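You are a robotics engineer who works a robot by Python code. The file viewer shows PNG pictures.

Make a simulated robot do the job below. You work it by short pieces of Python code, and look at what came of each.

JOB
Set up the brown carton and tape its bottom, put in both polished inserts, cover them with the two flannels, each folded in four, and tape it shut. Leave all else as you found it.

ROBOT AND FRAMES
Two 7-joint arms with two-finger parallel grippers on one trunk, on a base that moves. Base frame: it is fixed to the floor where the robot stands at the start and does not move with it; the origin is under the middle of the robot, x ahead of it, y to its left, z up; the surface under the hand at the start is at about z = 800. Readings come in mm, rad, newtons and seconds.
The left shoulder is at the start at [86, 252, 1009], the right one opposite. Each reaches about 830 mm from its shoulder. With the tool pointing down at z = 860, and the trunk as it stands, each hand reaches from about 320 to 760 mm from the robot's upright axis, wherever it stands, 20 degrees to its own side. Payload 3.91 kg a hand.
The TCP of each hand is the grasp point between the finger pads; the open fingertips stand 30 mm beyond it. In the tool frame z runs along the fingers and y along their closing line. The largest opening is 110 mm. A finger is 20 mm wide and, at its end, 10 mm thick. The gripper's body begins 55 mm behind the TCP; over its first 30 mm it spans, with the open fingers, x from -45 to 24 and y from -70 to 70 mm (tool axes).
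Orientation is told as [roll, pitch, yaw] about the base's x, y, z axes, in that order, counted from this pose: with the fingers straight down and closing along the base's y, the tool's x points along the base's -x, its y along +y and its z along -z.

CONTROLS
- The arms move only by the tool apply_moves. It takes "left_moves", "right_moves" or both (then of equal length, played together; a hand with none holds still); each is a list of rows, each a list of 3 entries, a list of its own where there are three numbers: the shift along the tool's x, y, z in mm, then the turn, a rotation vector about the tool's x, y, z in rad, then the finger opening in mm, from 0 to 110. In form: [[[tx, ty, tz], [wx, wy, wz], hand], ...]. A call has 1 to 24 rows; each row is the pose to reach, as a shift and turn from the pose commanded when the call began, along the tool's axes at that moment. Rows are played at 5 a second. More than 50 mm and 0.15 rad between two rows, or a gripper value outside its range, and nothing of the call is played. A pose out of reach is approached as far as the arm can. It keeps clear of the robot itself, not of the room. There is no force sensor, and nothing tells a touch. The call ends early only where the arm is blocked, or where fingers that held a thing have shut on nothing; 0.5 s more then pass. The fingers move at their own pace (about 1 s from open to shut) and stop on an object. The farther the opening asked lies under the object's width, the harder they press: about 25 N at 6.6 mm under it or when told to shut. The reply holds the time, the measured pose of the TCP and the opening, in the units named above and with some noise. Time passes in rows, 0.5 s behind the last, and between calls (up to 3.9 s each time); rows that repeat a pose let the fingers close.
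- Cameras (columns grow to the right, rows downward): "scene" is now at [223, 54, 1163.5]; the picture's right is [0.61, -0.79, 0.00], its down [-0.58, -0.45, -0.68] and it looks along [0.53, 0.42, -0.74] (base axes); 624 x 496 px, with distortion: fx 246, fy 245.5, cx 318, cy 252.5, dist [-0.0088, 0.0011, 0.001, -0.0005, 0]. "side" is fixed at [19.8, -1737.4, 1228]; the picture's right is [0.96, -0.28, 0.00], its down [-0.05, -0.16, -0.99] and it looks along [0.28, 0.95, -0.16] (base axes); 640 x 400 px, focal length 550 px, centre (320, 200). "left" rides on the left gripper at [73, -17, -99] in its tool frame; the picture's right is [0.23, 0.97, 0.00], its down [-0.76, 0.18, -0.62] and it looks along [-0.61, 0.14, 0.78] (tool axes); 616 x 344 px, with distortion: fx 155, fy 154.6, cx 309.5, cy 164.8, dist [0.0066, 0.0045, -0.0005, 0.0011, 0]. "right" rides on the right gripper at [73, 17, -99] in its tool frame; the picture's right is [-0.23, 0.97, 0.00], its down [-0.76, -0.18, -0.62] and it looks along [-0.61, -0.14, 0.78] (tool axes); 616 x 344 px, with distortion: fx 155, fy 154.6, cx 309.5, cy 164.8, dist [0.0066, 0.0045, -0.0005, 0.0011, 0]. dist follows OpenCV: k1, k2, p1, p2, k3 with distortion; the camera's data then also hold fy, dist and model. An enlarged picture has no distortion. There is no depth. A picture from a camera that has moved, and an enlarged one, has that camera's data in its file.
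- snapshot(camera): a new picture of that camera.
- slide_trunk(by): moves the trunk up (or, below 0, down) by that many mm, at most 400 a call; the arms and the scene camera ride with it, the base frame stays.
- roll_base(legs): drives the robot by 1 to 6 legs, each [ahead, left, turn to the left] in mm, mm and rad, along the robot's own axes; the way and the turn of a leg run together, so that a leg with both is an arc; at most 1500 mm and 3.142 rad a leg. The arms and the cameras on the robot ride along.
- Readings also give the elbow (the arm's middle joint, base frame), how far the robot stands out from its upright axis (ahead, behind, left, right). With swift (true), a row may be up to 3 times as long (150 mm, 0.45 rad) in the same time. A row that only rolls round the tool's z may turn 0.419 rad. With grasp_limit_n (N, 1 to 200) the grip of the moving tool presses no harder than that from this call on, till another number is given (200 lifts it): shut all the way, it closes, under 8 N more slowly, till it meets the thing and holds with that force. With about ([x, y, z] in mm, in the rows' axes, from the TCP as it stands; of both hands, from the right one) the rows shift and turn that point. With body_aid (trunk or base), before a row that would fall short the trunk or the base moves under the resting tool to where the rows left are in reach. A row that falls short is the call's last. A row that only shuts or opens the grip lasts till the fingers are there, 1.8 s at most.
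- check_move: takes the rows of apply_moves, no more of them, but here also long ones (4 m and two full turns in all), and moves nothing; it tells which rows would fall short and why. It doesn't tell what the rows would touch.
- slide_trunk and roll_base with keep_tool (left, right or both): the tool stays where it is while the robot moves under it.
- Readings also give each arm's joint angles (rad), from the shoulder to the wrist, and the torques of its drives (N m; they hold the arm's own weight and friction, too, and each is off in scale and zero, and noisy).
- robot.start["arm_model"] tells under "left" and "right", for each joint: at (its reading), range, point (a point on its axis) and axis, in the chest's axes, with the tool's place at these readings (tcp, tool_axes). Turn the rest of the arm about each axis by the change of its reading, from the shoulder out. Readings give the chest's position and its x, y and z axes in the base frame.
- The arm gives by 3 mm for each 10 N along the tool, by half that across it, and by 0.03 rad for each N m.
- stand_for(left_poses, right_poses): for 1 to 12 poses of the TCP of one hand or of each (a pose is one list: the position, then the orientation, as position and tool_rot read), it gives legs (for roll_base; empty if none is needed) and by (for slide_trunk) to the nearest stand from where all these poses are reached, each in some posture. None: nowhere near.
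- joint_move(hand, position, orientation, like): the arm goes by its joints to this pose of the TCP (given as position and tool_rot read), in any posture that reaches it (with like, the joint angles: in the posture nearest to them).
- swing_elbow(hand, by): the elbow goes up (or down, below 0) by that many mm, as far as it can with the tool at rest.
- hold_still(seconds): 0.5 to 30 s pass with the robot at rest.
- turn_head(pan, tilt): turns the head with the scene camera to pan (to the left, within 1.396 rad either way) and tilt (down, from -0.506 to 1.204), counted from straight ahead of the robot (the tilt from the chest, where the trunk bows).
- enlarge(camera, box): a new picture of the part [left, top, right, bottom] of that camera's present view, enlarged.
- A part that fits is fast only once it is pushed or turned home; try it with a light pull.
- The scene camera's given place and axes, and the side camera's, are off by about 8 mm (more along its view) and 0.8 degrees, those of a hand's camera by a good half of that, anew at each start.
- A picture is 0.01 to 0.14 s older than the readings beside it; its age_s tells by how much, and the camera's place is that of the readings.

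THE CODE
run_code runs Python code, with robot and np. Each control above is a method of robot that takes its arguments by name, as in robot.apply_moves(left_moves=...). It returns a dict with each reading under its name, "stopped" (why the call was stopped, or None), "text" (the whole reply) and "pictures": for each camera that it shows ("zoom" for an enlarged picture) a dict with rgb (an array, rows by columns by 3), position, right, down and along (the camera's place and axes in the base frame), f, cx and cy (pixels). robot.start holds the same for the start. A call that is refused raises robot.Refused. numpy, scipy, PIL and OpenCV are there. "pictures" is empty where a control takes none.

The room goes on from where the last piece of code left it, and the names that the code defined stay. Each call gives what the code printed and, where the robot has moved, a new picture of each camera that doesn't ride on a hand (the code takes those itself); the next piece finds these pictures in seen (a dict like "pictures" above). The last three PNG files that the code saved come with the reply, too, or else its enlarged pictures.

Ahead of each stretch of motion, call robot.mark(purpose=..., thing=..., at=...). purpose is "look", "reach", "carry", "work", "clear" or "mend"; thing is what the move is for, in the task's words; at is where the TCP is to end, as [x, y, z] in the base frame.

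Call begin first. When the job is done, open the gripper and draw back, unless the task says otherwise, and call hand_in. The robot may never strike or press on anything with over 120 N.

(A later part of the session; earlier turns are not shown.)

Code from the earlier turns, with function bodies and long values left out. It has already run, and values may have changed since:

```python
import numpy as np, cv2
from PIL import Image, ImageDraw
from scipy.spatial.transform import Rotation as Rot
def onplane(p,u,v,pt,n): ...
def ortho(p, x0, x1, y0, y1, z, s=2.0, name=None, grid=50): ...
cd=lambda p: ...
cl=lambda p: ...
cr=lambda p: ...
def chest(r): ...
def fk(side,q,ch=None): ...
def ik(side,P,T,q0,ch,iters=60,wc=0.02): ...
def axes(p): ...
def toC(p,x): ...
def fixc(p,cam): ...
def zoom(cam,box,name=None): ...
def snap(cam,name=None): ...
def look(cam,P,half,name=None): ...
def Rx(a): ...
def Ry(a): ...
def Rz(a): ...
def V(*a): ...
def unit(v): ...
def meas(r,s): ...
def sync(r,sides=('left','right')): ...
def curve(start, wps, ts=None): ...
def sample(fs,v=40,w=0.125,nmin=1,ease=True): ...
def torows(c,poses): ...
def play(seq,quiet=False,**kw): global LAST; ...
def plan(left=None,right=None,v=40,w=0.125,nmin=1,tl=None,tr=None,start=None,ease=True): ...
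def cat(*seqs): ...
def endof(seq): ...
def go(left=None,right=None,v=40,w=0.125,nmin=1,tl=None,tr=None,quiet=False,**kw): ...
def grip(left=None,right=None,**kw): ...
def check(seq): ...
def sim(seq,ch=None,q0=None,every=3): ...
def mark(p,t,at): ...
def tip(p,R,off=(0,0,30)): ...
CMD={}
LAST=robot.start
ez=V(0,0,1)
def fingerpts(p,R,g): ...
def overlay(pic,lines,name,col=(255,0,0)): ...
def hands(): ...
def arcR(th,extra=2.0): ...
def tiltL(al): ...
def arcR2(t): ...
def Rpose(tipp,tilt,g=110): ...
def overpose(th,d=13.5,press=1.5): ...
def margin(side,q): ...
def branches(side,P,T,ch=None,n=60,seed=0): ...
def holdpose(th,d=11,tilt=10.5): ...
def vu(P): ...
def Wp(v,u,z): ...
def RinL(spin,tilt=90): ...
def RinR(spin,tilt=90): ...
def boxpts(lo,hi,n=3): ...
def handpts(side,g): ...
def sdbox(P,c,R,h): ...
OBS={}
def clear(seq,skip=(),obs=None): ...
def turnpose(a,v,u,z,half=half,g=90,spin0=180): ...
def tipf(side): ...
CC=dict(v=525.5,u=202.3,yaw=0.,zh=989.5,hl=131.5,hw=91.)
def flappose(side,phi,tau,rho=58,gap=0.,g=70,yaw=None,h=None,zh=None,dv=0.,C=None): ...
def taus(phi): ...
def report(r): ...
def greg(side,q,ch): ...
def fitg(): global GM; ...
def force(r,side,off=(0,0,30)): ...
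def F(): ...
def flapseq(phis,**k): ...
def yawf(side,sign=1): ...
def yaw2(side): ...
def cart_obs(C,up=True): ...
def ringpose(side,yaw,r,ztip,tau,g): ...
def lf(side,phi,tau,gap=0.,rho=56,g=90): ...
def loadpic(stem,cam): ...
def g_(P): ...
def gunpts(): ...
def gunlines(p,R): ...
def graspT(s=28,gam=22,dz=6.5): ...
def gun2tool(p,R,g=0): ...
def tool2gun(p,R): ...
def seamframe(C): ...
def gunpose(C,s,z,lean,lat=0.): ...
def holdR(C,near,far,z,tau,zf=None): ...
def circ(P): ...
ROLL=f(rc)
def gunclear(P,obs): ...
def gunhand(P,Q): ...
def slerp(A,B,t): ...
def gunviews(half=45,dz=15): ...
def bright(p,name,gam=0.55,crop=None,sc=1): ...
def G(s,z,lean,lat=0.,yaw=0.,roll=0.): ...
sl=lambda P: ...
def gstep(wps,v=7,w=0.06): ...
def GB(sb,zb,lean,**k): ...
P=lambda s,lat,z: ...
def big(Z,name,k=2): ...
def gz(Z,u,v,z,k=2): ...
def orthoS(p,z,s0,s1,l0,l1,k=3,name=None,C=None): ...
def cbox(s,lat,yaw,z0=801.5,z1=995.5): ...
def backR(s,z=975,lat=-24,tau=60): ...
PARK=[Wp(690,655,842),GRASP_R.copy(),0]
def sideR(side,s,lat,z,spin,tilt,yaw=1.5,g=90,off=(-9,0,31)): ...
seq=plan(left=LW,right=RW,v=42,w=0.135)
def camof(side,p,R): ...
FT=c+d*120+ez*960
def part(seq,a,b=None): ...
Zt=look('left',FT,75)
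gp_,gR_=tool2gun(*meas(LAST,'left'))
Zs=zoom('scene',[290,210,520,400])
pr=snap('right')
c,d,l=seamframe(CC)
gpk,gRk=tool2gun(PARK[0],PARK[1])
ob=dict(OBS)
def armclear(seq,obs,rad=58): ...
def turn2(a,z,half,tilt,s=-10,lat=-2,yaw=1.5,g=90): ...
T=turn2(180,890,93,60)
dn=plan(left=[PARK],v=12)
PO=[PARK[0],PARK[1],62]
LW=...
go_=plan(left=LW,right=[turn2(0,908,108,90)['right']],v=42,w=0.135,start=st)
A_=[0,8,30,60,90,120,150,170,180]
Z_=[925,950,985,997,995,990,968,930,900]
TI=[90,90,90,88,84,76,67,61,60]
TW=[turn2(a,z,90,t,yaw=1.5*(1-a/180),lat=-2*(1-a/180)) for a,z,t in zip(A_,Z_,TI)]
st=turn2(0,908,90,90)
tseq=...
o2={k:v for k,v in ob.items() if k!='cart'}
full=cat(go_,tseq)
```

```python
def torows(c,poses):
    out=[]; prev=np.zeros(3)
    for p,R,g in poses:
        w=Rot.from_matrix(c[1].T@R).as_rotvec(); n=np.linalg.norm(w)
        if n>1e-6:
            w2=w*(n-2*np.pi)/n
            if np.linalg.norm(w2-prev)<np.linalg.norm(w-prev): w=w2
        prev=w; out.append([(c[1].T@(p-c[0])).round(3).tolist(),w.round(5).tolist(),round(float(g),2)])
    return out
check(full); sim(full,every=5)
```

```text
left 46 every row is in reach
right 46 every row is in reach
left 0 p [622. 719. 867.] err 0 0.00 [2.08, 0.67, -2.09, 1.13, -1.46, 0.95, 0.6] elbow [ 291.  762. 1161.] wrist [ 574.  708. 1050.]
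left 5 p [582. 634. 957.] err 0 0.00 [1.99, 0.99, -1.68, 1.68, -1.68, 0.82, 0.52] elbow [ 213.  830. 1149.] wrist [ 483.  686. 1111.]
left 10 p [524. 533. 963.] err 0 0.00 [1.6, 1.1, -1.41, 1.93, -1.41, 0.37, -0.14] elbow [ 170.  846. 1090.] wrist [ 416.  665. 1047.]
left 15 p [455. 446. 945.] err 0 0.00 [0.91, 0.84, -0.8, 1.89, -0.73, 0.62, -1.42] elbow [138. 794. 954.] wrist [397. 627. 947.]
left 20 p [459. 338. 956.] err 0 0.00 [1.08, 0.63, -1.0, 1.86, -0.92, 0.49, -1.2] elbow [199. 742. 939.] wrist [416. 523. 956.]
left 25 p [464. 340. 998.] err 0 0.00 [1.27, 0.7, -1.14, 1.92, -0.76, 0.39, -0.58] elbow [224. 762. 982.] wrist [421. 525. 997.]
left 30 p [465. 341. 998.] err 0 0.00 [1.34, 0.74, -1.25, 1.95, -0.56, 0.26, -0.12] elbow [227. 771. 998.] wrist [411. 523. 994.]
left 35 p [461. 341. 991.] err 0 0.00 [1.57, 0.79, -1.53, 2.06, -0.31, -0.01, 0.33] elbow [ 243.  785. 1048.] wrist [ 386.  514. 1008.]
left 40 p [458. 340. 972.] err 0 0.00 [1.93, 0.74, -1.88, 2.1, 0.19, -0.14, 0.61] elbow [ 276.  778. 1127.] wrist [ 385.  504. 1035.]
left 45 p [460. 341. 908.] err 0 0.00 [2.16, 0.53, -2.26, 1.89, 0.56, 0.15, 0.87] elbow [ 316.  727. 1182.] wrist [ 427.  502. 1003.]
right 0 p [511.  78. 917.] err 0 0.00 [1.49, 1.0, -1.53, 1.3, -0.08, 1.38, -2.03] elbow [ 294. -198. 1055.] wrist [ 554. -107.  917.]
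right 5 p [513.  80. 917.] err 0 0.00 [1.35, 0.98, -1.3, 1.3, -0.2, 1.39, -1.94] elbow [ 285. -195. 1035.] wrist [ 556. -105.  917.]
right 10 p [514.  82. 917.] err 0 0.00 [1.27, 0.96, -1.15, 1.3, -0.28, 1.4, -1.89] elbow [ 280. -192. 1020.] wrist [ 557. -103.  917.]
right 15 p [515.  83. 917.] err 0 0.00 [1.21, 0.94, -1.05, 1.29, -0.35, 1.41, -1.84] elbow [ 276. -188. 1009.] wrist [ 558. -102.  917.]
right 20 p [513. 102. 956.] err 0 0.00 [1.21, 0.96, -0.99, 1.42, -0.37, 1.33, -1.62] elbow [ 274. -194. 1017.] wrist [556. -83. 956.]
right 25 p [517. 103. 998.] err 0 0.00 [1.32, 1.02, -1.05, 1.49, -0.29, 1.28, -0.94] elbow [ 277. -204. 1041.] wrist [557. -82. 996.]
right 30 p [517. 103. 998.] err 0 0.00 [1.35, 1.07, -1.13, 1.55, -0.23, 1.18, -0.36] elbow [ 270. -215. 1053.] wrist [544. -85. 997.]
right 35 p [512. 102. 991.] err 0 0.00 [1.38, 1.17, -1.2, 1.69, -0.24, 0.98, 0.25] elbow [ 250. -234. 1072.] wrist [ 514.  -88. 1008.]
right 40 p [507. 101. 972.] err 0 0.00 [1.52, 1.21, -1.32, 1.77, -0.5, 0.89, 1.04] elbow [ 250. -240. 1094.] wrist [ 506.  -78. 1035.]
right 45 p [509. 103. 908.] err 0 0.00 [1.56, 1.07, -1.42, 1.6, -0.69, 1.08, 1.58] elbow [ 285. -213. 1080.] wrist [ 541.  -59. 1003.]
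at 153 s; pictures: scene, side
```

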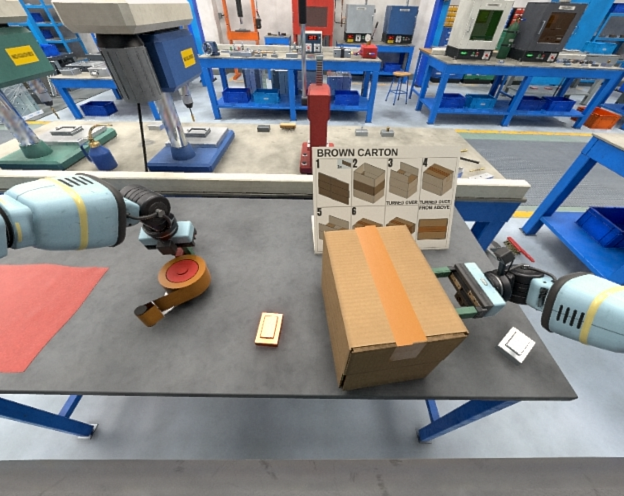

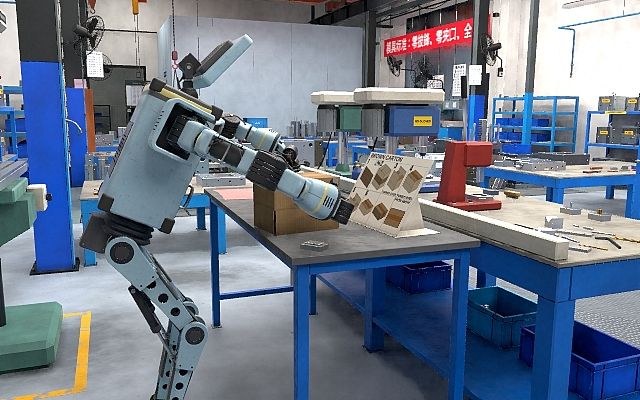

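```python
mark('carry','tape gun: lay it aside on the table',PARK[0])
r=play(dn); F()
PARKED=meas(LAST,'left')
mark('reach','carton: take it between both hands',go_['left'][-1][0])
grip(left=60,quiet=True)
Zg=snap('left')
go_=plan(left=LW,right=[turn2(0,908,108,90)['right']],v=42,w=0.135)
r=play(go_); F()
big(snap('left'),'a.png'); Zs=look('scene',gpk+gRk@V(120,60,0),170); overlay(Zs,gunlines(gpk,gRk),'b.png')
```

```text
rows 3
left at [620.9 721.2 841.3] gap 22.0 dev [-1.9  2.  -0.7] rotdev [1.4 2.4 0.5] q [2.07, 0.64, -2.17, 1.1, -1.41, 0.88, 0.59]
right at [510.6  79.8 917.4] gap 88.0 dev [-0.7  1.7  0.4] rotdev [ 3.7 -1.   3.6] q [1.52, 1.0, -1.58, 1.31, -0.05, 1.38, -2.05]
F ('left', array([ 2.8,  1.6, -7.6])) ('right', array([ 0.4, -3.1, -0.9]))
rows 19
left at [451.4 355.5 917.4] gap 90.0 dev [-2.   0.4  0.4] rotdev [-1.8 -0.2  0.2] q [1.06, 0.68, -1.06, 1.81, -0.69, 0.5, -1.6]
right at [515.3  85.2 917.7] gap 88.0 dev [-0.7  1.   0.7] rotdev [ 3.6 -1.2  3.6] q [1.53, 0.98, -1.58, 1.29, -0.05, 1.37, -2.05]
F ('left', array([-0.2, -0.1,  0. ])) ('right', array([ 0.3, -5.2, -0.8]))
at 159 s; pictures: scene, side, a.png, b.png
```

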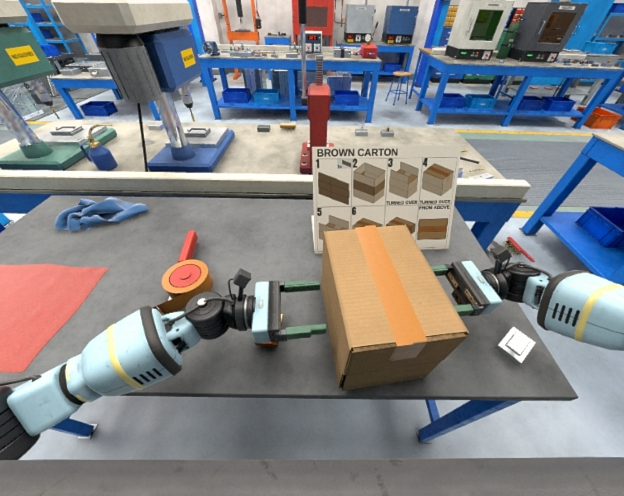

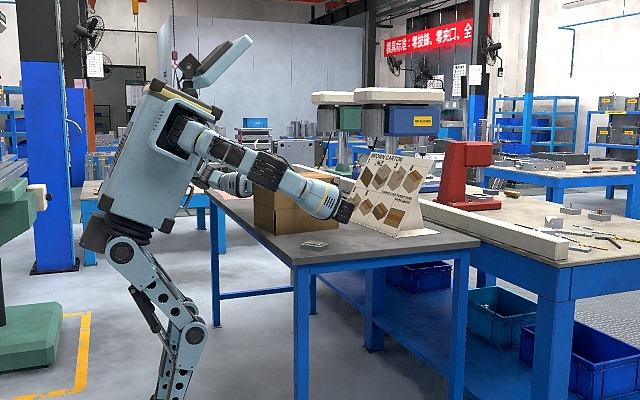

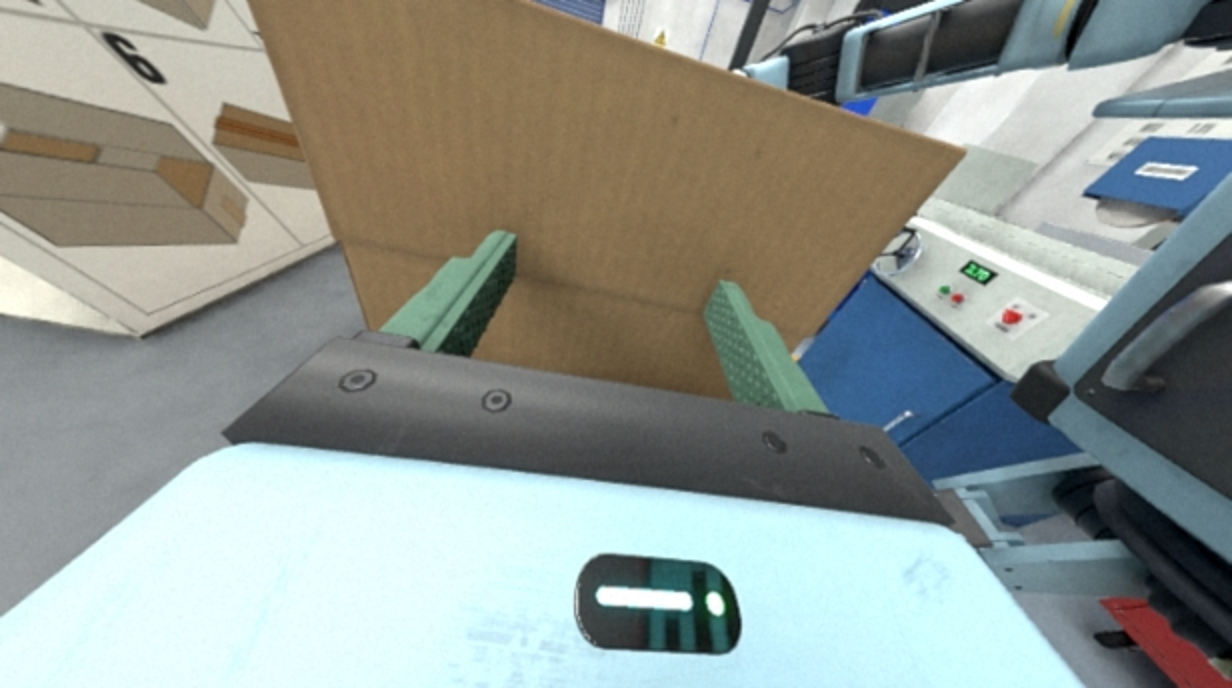

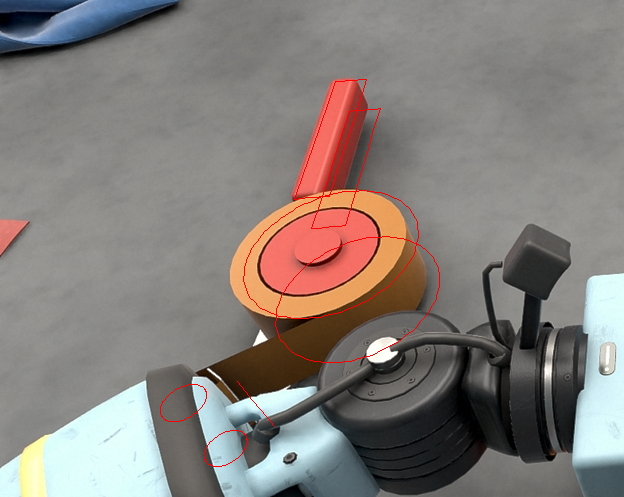

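```python
T=turn2(0,908,90.5,90)
mark('reach','carton: take it between both hands',T['left'][0])
r=go(left=[T['left']],right=[T['right']],v=8); F()
```

```text
rows 4
left at [456.7 342.1 918.2] gap 90.0 dev [-0.7  4.1  1.2] rotdev [-0.2 -1.8 13. ] q [1.08, 0.65, -1.09, 1.8, -0.71, 0.46, -1.58]
right at [512.1  98.3 917.6] gap 88.0 dev [ 0.  -3.   0.6] rotdev [ 1.2 -1.3 -4.4] q [1.52, 0.98, -1.57, 1.34, -0.06, 1.32, -2.04]
F ('left', array([0.8, 7.6, 0.2])) ('right', array([  1.4, -12.4,  -0.6]))
at 161 s; pictures: scene, side
```

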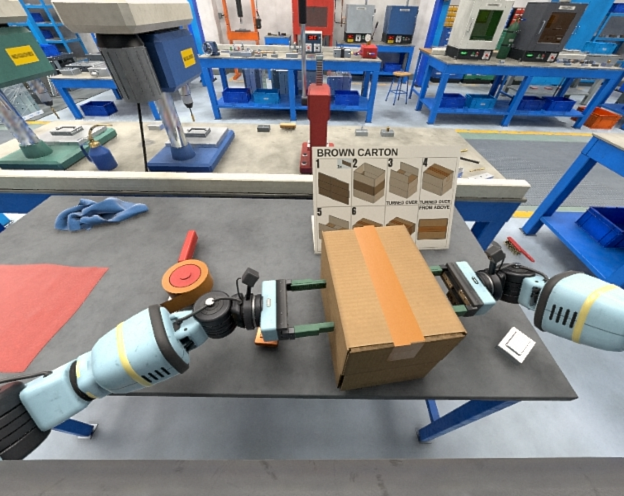

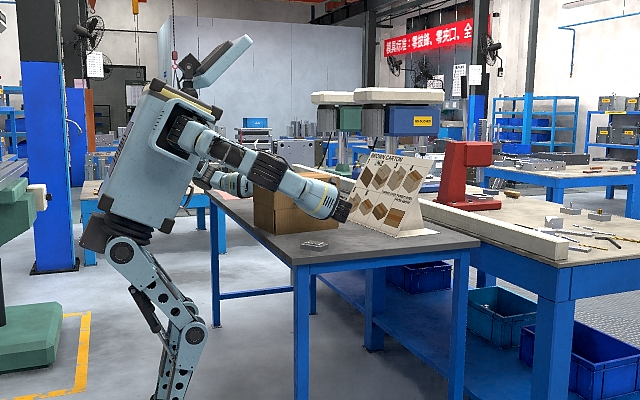

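```python
A_=[0,8,30,60,90,120,150,170,180]; Z_=[922,950,985,997,995,990,968,930,900]; TI=[90,90,90,88,84,76,67,61,60]
TW=[turn2(a,z,88.8,t,yaw=1.5*(1-a/180),lat=-2*(1-a/180)) for a,z,t in zip(A_,Z_,TI)]
tt=[12,24,46,76,106,136,166,189,206]
tseq=plan(left=[t['left'] for t in TW],right=[t['right'] for t in TW],v=24,w=0.125,tl=tt,tr=tt)
def tipgap(seq): return [round(float(np.linalg.norm((a[0]+a[1]@V(-9,0,31))-(b[0]+b[1]@V(-9,0,31)))),1) for a,b in zip(seq['left'],seq['right'])]
print(tipgap(tseq))
mark('carry','carton: turn it over, open side up',tseq['left'][-1][0])
NH=len(tseq['left'])//2+1
r=play(part(tseq,0,NH)); F()
```

```text
[177.6, 177.6, 177.6, 177.6, 177.6, 177.6, 177.6, 177.6, 177.6, 177.6, 177.7, 177.7, 177.7, 177.6, 177.5, 177.5, 177.6, 177.6, 177.6, 177.5, 177.4, 177.5, 177.6, 177.7, 177.7, 177.6, 177.6, 177.6]
rows 15
left at [462.1 345.3 994.8] gap 90.5 dev [-1.8  5.6  0.9] rotdev [-15.9  -2.2   3.4] q [1.47, 0.78, -1.42, 2.0, -0.03, 0.14, -0.3]
right at [514.6  99.8 992. ] gap 88.2 dev [-0.3 -4.  -1.9] rotdev [-14.7  -0.8  -2.1] q [1.91, 1.13, -1.91, 1.6, 0.15, 1.09, -0.37]
F ('left', array([-2.1, 12.6,  2.5])) ('right', array([  0.9, -15.5,  -4.4]))
at 164 s; pictures: scene, side
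```

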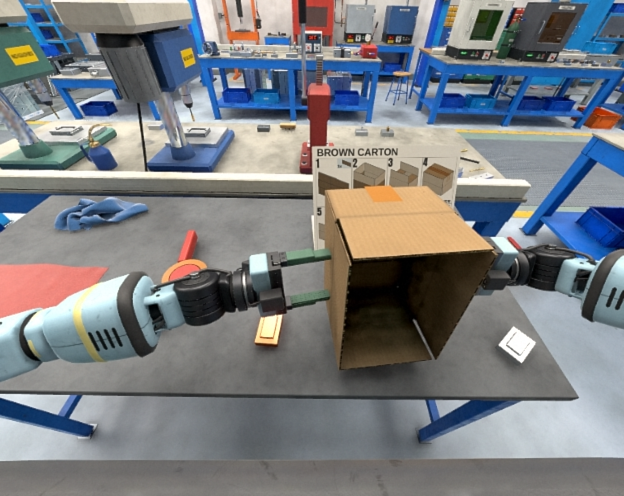

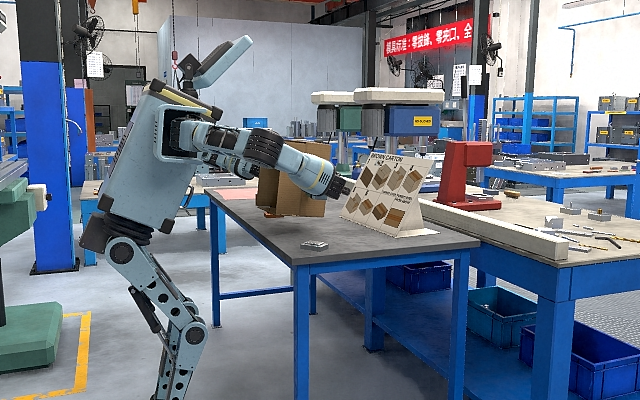

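```python
r=play(part(tseq,NH)); F()
c,d,l=seamframe(CC)
Z3=look('side',c+d*(-10)+ez*880,130,'a.png'); Z2=look('scene',c+d*(-10)+ez*900,200,'b.png')
```

```text
rows 13
left at [459.5 344.8 907.4] gap 90.2 dev [-0.8  5.4 -0.3] rotdev [ 7.5  4.2 13.5] q [2.25, 0.48, -2.38, 1.91, 1.04, 0.21, 0.45]
right at [507.5 100.5 907.8] gap 88.5 dev [-0.8 -3.4  0.1] rotdev [-6.1 -5.9  2.4] q [2.12, 1.01, -2.2, 1.6, -0.25, 0.94, 1.26]
F ('left', array([ 2.1, 12.7, -0.5])) ('right', array([ -0.9, -15.8,   1.1]))
at 167 s; pictures: scene, side, a.png, b.png
```

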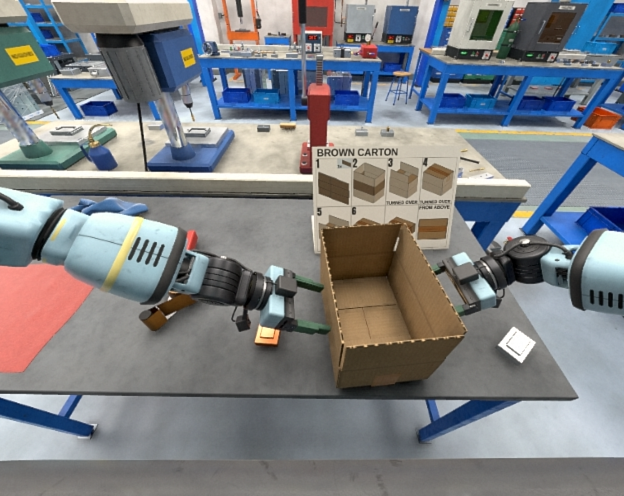

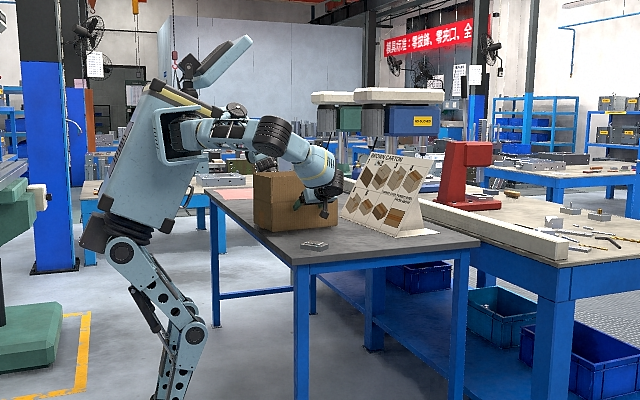

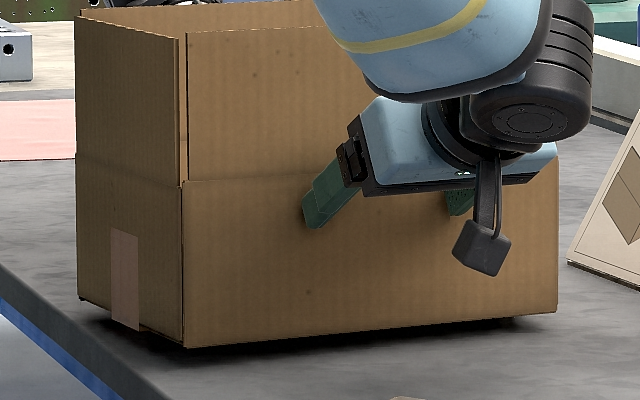

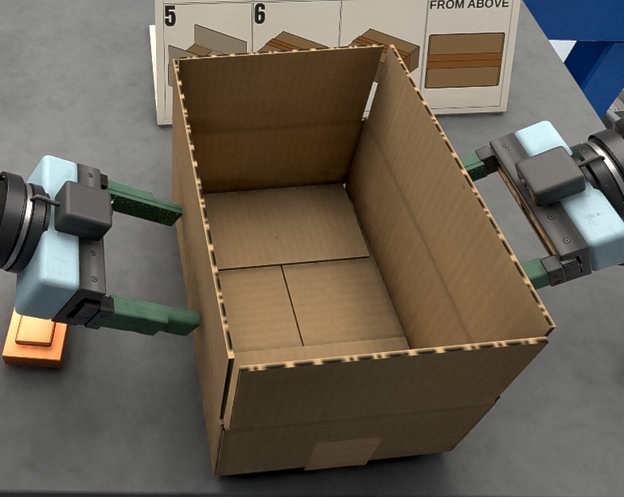

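```python
for nm,(u,v) in dict(nb=(184,348),fb=(557,312),nh=(183,182),fh=(558,158),nt=(188,34)).items(): print(nm,sl(onplane(Z3,u,v,c+l*(-93),l)))
for nm,(u,v) in dict(lb=(78,298),tail_t=(112,230),tail_b=(112,320)).items(): print(nm,sl(onplane(Z3,u,v,c+d*(-143),d)))
```

```text
nb [-146.7  -93.   816. ]
fb [112.8 -93.  814. ]
nh [-146.1  -93.   918.2]
fh [112.7 -93.  914.6]
nt [-141.7  -93.  1007.7]
lb [-143.    98.4  811.9]
tail_t [-143.    34.4  868. ]
tail_b [-143.    36.8  808.6]
at 167 s; pictures: none, as the robot has not moved
```

```python
T=turn2(180,888.5,88.8,60,yaw=0,lat=0)
r=go(left=[T['left']],right=[T['right']],v=7); F()
def Rdown(camdeg):  # tool down, camera side pointing to this base-frame heading
    x=V(np.cos(np.radians(camdeg)),np.sin(np.radians(camdeg)),0); z=V(0,0,-1); return np.array([x,np.cross(z,x),z]).T
CU=V(443,445.5,0); SI=V(463,-109,0)
T=turn2(180,892,112,58,yaw=0,lat=0)
LW=[T['left'],[CU+ez*905,Rdown(91),94]]; RW=[T['right'],[SI+ez*905,Rdown(-137.6),94]]
seq=plan(left=LW,right=RW,v=35,w=0.125)
ob=dict(OBS); ob['cart']=cbox(-10,0,0); ob['groll']=(gpk+gRk@ROLL+ez*3,gRk,V(52,52,33))
clear(seq,obs=ob); check(seq); sim(seq)
```

```text
rows 3
left at [459.5 344.  899.1] gap 90.0 dev [-0.8  4.6  2.9] rotdev [-1.3 -2.8 11.2] q [2.21, 0.48, -2.36, 1.89, 1.04, 0.21, 0.43]
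right at [507.6  99.4 897.1] gap 88.2 dev [-0.7 -4.5  0.9] rotdev [-7.5 -8.8  1.1] q [2.09, 1.0, -2.19, 1.59, -0.25, 0.93, 1.24]
F ('left', array([ 1.5, 12.4,  5.9])) ('right', array([ -0.4, -16. ,   0.6]))
left {'cart/f': (13, 0), 'copper/cam': (27, 0)}
right {'cart/f': (17, 0)}
hand-hand 214 0
left 14 every row is in reach
right 14 every row is in reach
left 0 p [457. 355. 900.] err 0 0.00 [2.25, 0.49, -2.4, 1.9, 0.96, 0.23, 0.51] elbow [ 318.  717. 1205.] wrist [425. 514. 998.]
left 3 p [449. 406. 903.] err 0 0.00 [2.41, 0.52, -2.5, 1.96, -0.03, 0.19, 1.51] elbow [ 301.  725. 1251.] wrist [ 424.  538. 1038.]
left 6 p [445. 431. 905.] err 0 0.00 [2.5, 0.47, -2.51, 1.97, -0.83, 0.34, 2.34] elbow [ 299.  709. 1279.] wrist [ 430.  524. 1069.]
left 9 p [443. 442. 905.] err 0 0.00 [2.55, 0.36, -2.5, 1.94, -1.03, 0.53, 2.58] elbow [ 307.  677. 1299.] wrist [ 437.  493. 1088.]
left 12 p [443. 445. 905.] err 0 0.00 [2.53, 0.28, -2.42, 1.89, -1.17, 0.79, 2.72] elbow [ 319.  650. 1297.] wrist [ 442.  452. 1095.]
left 13 p [443. 445. 905.] err 0 0.00 [2.5, 0.29, -2.37, 1.89, -1.22, 0.86, 2.75] elbow [ 322.  654. 1288.] wrist [ 443.  446. 1095.]
right 0 p [513.  85. 900.] err 0 0.00 [2.05, 1.03, -2.11, 1.56, -0.33, 0.98, 1.3] elbow [ 308. -205. 1148.] wrist [ 545.  -74. 1000.]
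right 3 p [511. -14. 904.] err 0 0.00 [2.06, 1.23, -1.98, 1.59, -0.74, 1.08, 1.64] elbow [ 255. -243. 1151.] wrist [ 526. -143. 1043.]
right 6 p [502. -72. 905.] err 0 0.00 [2.01, 1.36, -1.82, 1.69, -1.12, 1.15, 2.08] elbow [ 219. -261. 1148.] wrist [ 501. -161. 1073.]
right 9 p [ 486. -100.  905.] err 0 0.00 [1.91, 1.42, -1.66, 1.82, -1.42, 1.25, 2.54] elbow [ 201. -268. 1145.] wrist [ 479. -146. 1089.]
right 12 p [ 466. -109.  905.] err 0 0.00 [0.98, 1.31, -0.57, 1.93, -1.76, 1.61, 2.96] elbow [ 194. -262. 1082.] wrist [ 465. -114. 1095.]
right 13 p [ 463. -109.  905.] err 0 0.00 [0.78, 1.16, -0.26, 1.95, -1.9, 1.81, 2.97] elbow [ 194. -246. 1032.] wrist [ 463. -109. 1095.]
at 168 s; pictures: scene, side
```

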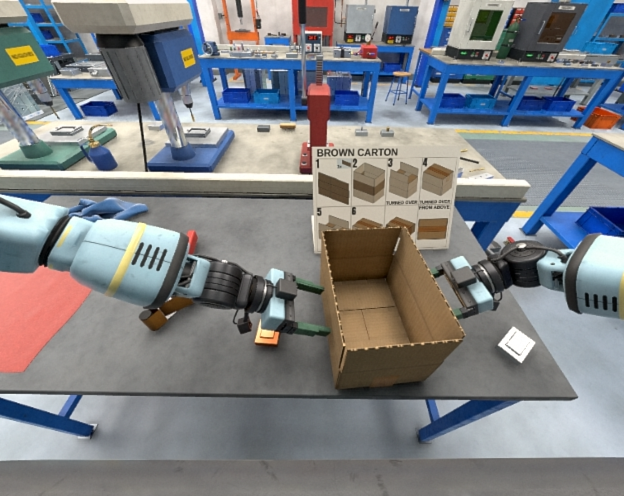

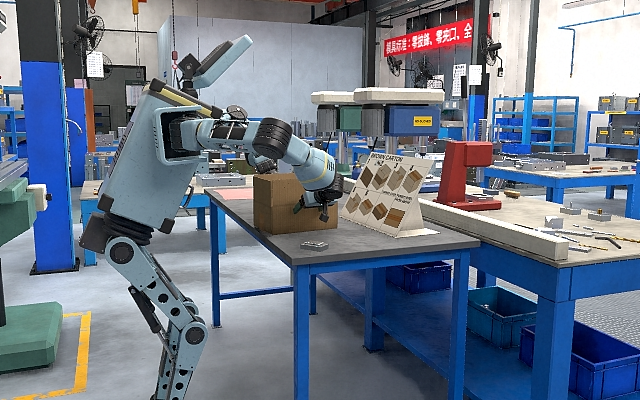

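```python
T=turn2(180,893,114,58,yaw=0,lat=0)
Lm=Rot.from_rotvec(d*np.radians(-18)).as_matrix()
LW=[T['left'],[CU+V(0,-10,925),Rot.from_rotvec(d*np.radians(-28)).as_matrix()@Rdown(40),94],[CU+V(0,5,925),Rot.from_rotvec(d*np.radians(-8)).as_matrix()@Rdown(-30),94],[CU+ez*890,Rdown(-89),94]]
RW=[T['right'],[SI+V(35,75,925),Rot.from_rotvec(d*np.radians(30)).as_matrix()@Rdown(-45),94],[SI+V(8,10,915),Rot.from_rotvec(d*np.radians(8)).as_matrix()@Rdown(5),94],[SI+ez*890,Rdown(42.4),94]]
seq=plan(left=LW,right=RW,v=35,w=0.14)
clear(seq,obs=ob); check(seq); sim(seq)
```

```text
left {'cart/f': (18, 0), 'copper/cam': (31, 0), 'cart/cam': (18, 26)}
right {'cart/f': (11, 0)}
hand-hand 213 0
left 27 every row is in reach
right 27 every row is in reach
left 0 p [456. 359. 901.] err 0 0.00 [2.26, 0.5, -2.41, 1.91, 0.95, 0.23, 0.52] elbow [ 317.  718. 1209.] wrist [ 424.  518. 1000.]
left 3 p [447. 407. 916.] err 0 0.00 [2.44, 0.53, -2.49, 1.97, -0.05, 0.22, 1.27] elbow [ 296.  728. 1258.] wrist [ 425.  540. 1049.]
left 6 p [444. 425. 922.] err 0 0.00 [2.52, 0.51, -2.5, 1.99, -0.65, 0.29, 1.53] elbow [ 290.  722. 1281.] wrist [ 425.  533. 1077.]
left 9 p [443. 436. 925.] err 0 0.00 [2.54, 0.51, -2.46, 2.0, -0.98, 0.42, 1.49] elbow [ 289.  719. 1288.] wrist [ 426.  522. 1093.]
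left 12 p [443. 444. 925.] err 0 0.00 [2.39, 0.6, -2.22, 1.97, -1.27, 0.74, 1.31] elbow [ 290.  742. 1247.] wrist [ 434.  509. 1103.]
left 15 p [443. 449. 925.] err 0 0.00 [2.23, 0.63, -1.99, 1.95, -1.43, 1.02, 1.02] elbow [ 296.  749. 1207.] wrist [ 437.  492. 1110.]
left 18 p [443. 450. 925.] err 0 0.00 [2.13, 0.62, -1.85, 1.94, -1.53, 1.21, 0.67] elbow [ 303.  745. 1182.] wrist [ 438.  476. 1113.]
left 21 p [443. 450. 916.] err 0 0.00 [2.05, 0.59, -1.78, 1.92, -1.59, 1.31, 0.28] elbow [ 309.  738. 1163.] wrist [ 439.  463. 1105.]
left 24 p [443. 447. 899.] err 0 0.00 [2.0, 0.55, -1.76, 1.9, -1.64, 1.37, -0.12] elbow [ 316.  728. 1146.] wrist [ 441.  452. 1089.]
left 26 p [443. 446. 890.] err 0 0.00 [1.97, 0.53, -1.75, 1.88, -1.66, 1.39, -0.31] elbow [ 319.  722. 1138.] wrist [ 443.  446. 1080.]
right 0 p [512.  91. 899.] err 0 0.00 [2.04, 1.03, -2.11, 1.57, -0.32, 0.97, 1.29] elbow [ 309. -204. 1146.] wrist [544. -69. 997.]
right 3 p [510.  25. 915.] err 0 0.00 [2.01, 1.17, -1.91, 1.58, -0.68, 1.12, 1.36] elbow [ 275. -231. 1145.] wrist [ 541. -112. 1043.]
right 6 p [504.  -8. 922.] err 0 0.00 [1.93, 1.24, -1.72, 1.64, -0.94, 1.22, 1.3] elbow [ 254. -244. 1140.] wrist [ 529. -122. 1072.]
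right 9 p [497. -39. 925.] err 0 0.00 [1.86, 1.3, -1.58, 1.71, -1.14, 1.29, 1.16] elbow [ 237. -253. 1137.] wrist [ 515. -128. 1092.]
right 12 p [488. -66. 923.] err 0 0.00 [1.79, 1.34, -1.48, 1.76, -1.29, 1.36, 0.96] elbow [ 223. -259. 1135.] wrist [ 502. -131. 1101.]
right 15 p [479. -85. 920.] err 0 0.00 [1.73, 1.38, -1.4, 1.82, -1.41, 1.4, 0.75] elbow [ 212. -264. 1134.] wrist [ 488. -130. 1105.]
right 18 p [472. -98. 916.] err 0 0.00 [1.67, 1.4, -1.35, 1.87, -1.52, 1.43, 0.51] elbow [ 204. -267. 1133.] wrist [ 477. -126. 1104.]
right 21 p [ 467. -105.  908.] err 0 0.00 [1.62, 1.4, -1.31, 1.9, -1.6, 1.45, 0.25] elbow [ 202. -267. 1130.] wrist [ 471. -119. 1097.]
right 24 p [ 464. -109.  896.] err 0 0.00 [1.57, 1.4, -1.29, 1.93, -1.67, 1.45, 0.01] elbow [ 201. -267. 1126.] wrist [ 465. -112. 1086.]
right 26 p [ 463. -109.  890.] err 0 0.00 [1.54, 1.4, -1.28, 1.94, -1.71, 1.44, -0.1] elbow [ 201. -267. 1124.] wrist [ 463. -109. 1080.]
at 168 s; pictures: scene, side
```

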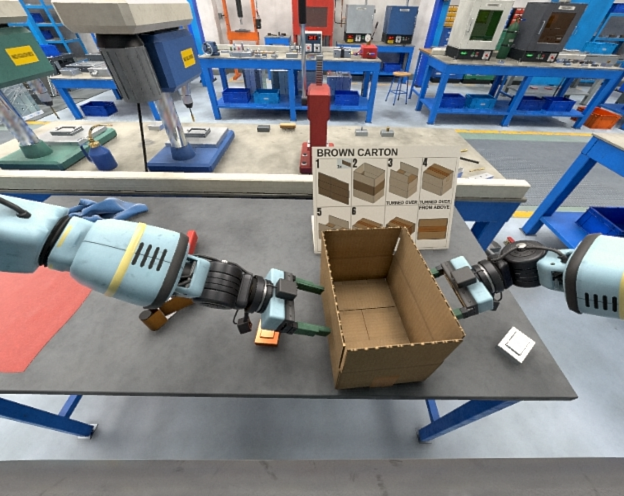

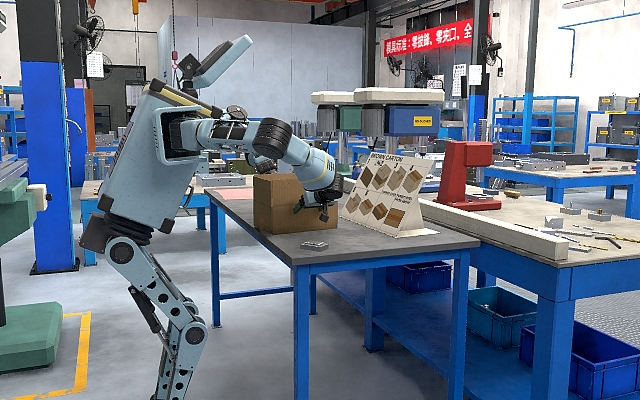

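```python
mark('reach','polished inserts',CU+ez*890)
r=play(seq); F()
ZL=look('left',CU+ez*815,55); ZR=look('right',SI+ez*815,55)
big(ZL,'a.png'); big(ZR,'b.png')
A=ortho(ZL,CU[0]-60,CU[0]+60,CU[1]-60,CU[1]+60,817,s=5,grid=20); B=ortho(ZR,SI[0]-60,SI[0]+60,SI[1]-60,SI[1]+60,816,s=5,grid=20)
def two(A,B,name):
    I=Image.new('RGB',(A.size[0]+B.size[0],max(A.size[1],B.size[1]))); I.paste(A,(0,0)); I.paste(B,(A.size[0],0)); I.save(name)
two(A,B,'c.png')
```

```text
rows 27
left at [441.5 446.1 890.6] gap 93.0 dev [-1.5  0.6  0.6] rotdev [-0.1  4.   1.8] q [2.3, 0.42, -2.16, 1.88, -1.43, 1.05, -0.31]
right at [ 461.8 -108.1  890. ] gap 94.2 dev [-1.2  0.9  0. ] rotdev [ 2.8 -0.1  1.6] q [2.28, 1.38, -2.1, 1.94, -1.62, 1.3, -0.09]
F ('left', array([ 0.4,  0.4, -0.2])) ('right', array([ 0.7, -0.5,  1. ]))
at 175 s; pictures: scene, side, a.png, b.png, c.png
```

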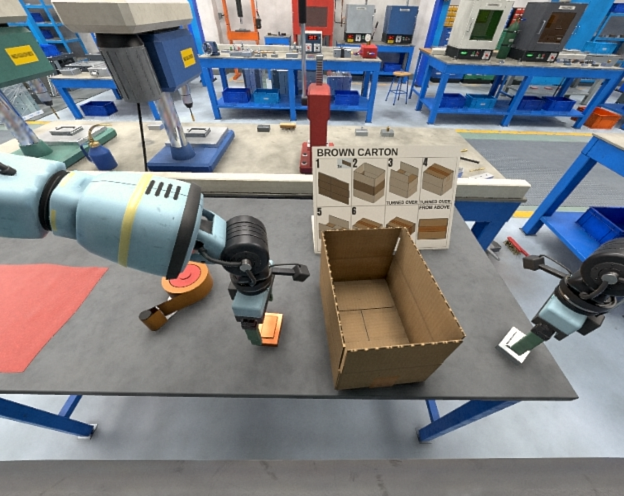

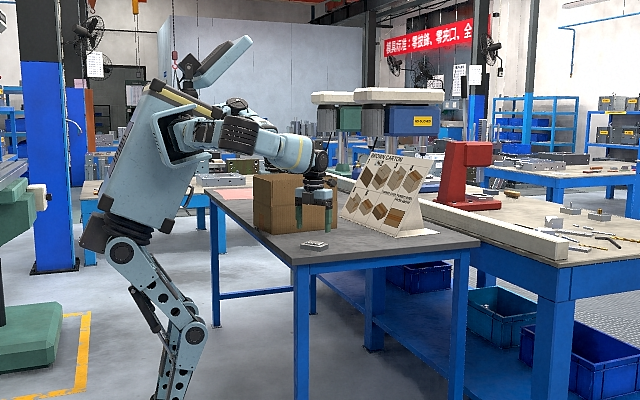

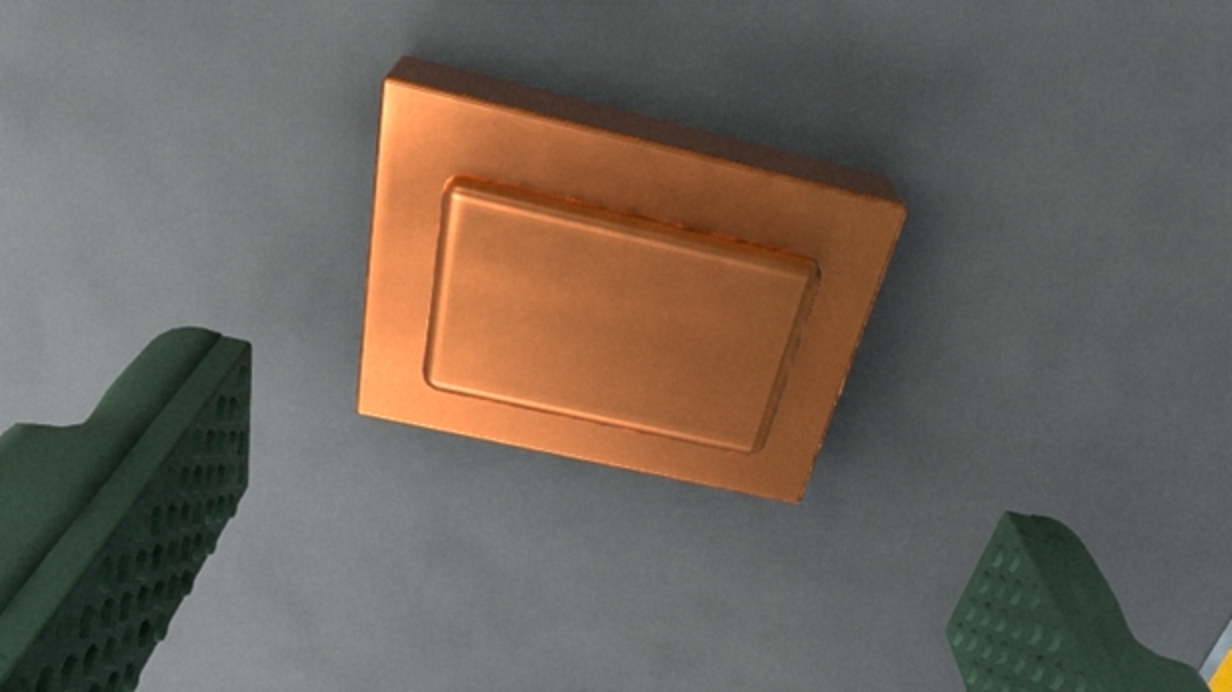

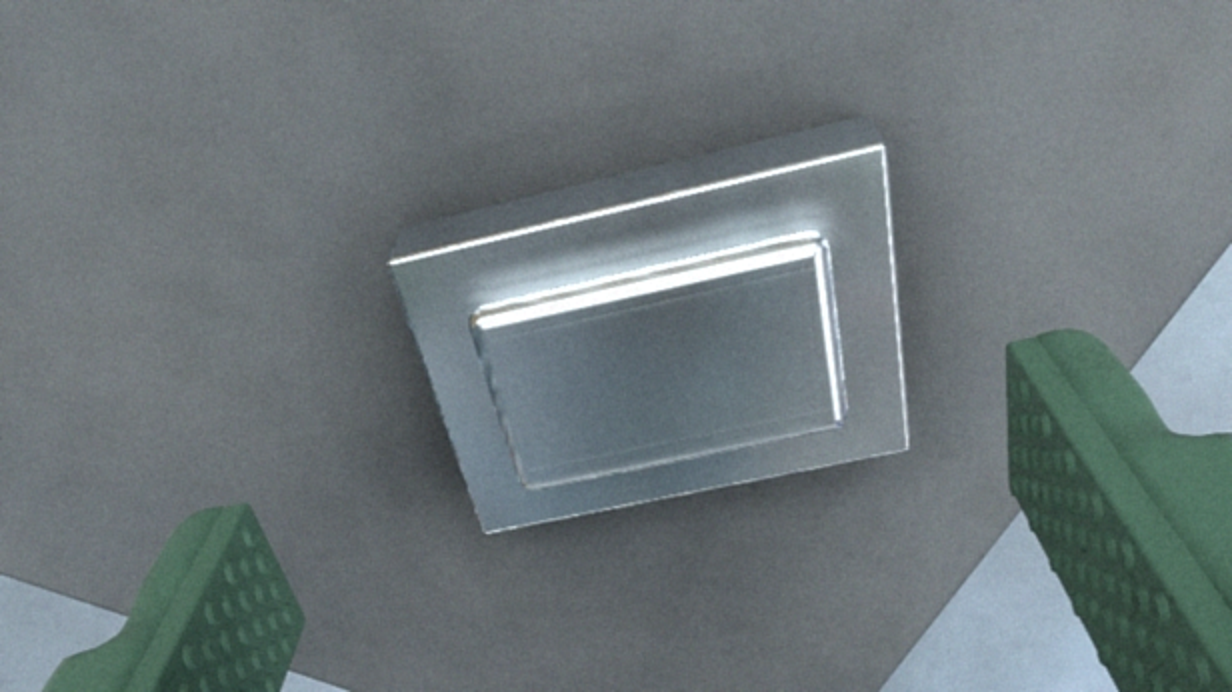

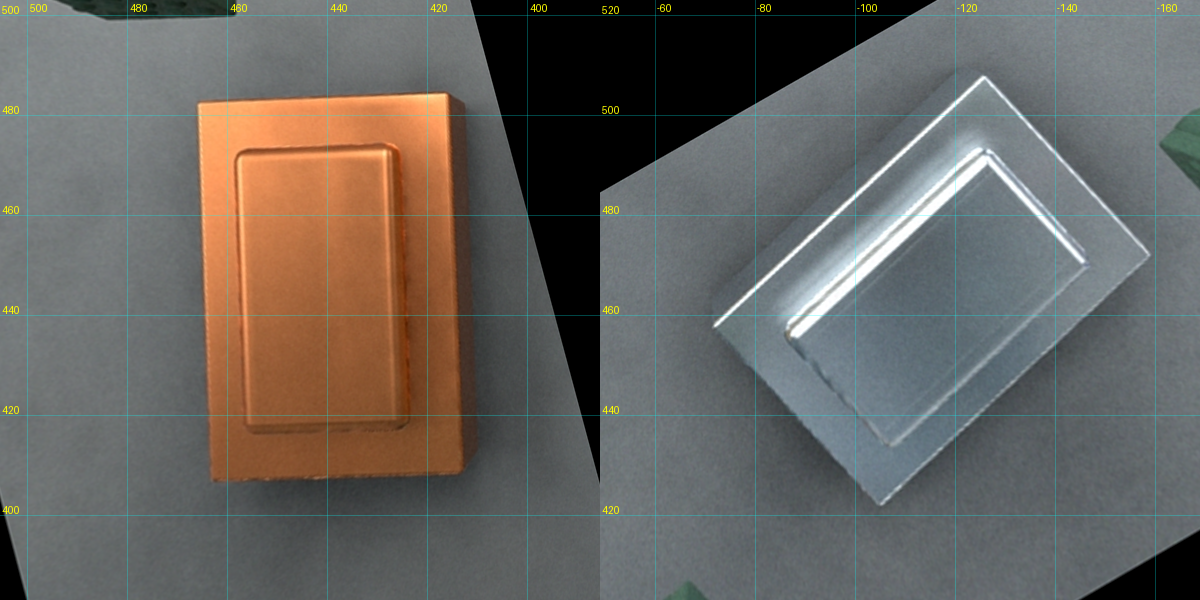

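```python
CU=V(445.5,439.5,0); SI=V(465,-115.3,0)
GLp=[CU+ez*839,Rdown(-87.9),92]; GRp=[SI+ez*839.5,Rdown(42.7),92]
mark('reach','polished inserts',GLp[0])
r=go(left=[[CU+ez*865,GLp[1],92],GLp],right=[[SI+ez*865,GRp[1],92],GRp],v=20,quiet=True); report(r); F()
r=grip(left=0,right=0); F()
big(look('left',CU+ez*815,55),'a.png'); big(look('right',SI+ez*815,55),'b.png')
Zs=zoom('scene',[290,210,520,400])
A=orthoS(Zs,994,-180,150,-120,120); B=orthoS(Zs,806,-180,150,-120,120); two(A,B,'c.png')
```

```text
left at [443.3 440.2 839.8] gap 93.0 dev [-2.2  0.7  0.8] rotdev [-0.2  5.  -1.4] q [2.21, 0.36, -2.21, 1.82, -1.51, 0.98, -0.27]
right at [ 464.3 -114.3  839.7] gap 91.2 dev [-0.7  1.   0.2] rotdev [ 2.8 -0.1 -3.7] q [2.16, 1.34, -2.13, 1.87, -1.66, 1.16, -0.1]
F ('left', array([ 0.4,  0.2, -1.4])) ('right', array([ 0.2, -1.1,  0.9]))
rows 1
left at [443.5 440.3 839.9] gap 74.8 dev [-2.   0.8  0.9] rotdev [-0.1  3.  -3.4] q [2.21, 0.36, -2.21, 1.82, -1.51, 0.98, -0.27]
right at [ 464.3 -114.2  839.6] gap 74.8 dev [-0.7  1.1  0.1] rotdev [ 2.8 -0.1  1.3] q [2.16, 1.34, -2.13, 1.87, -1.66, 1.16, -0.1]
F ('left', array([-0. ,  0.2, -0.4])) ('right', array([ 0.7, -1.2,  0.8]))
at 177 s; pictures: scene, side, a.png, b.png, c.png
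```

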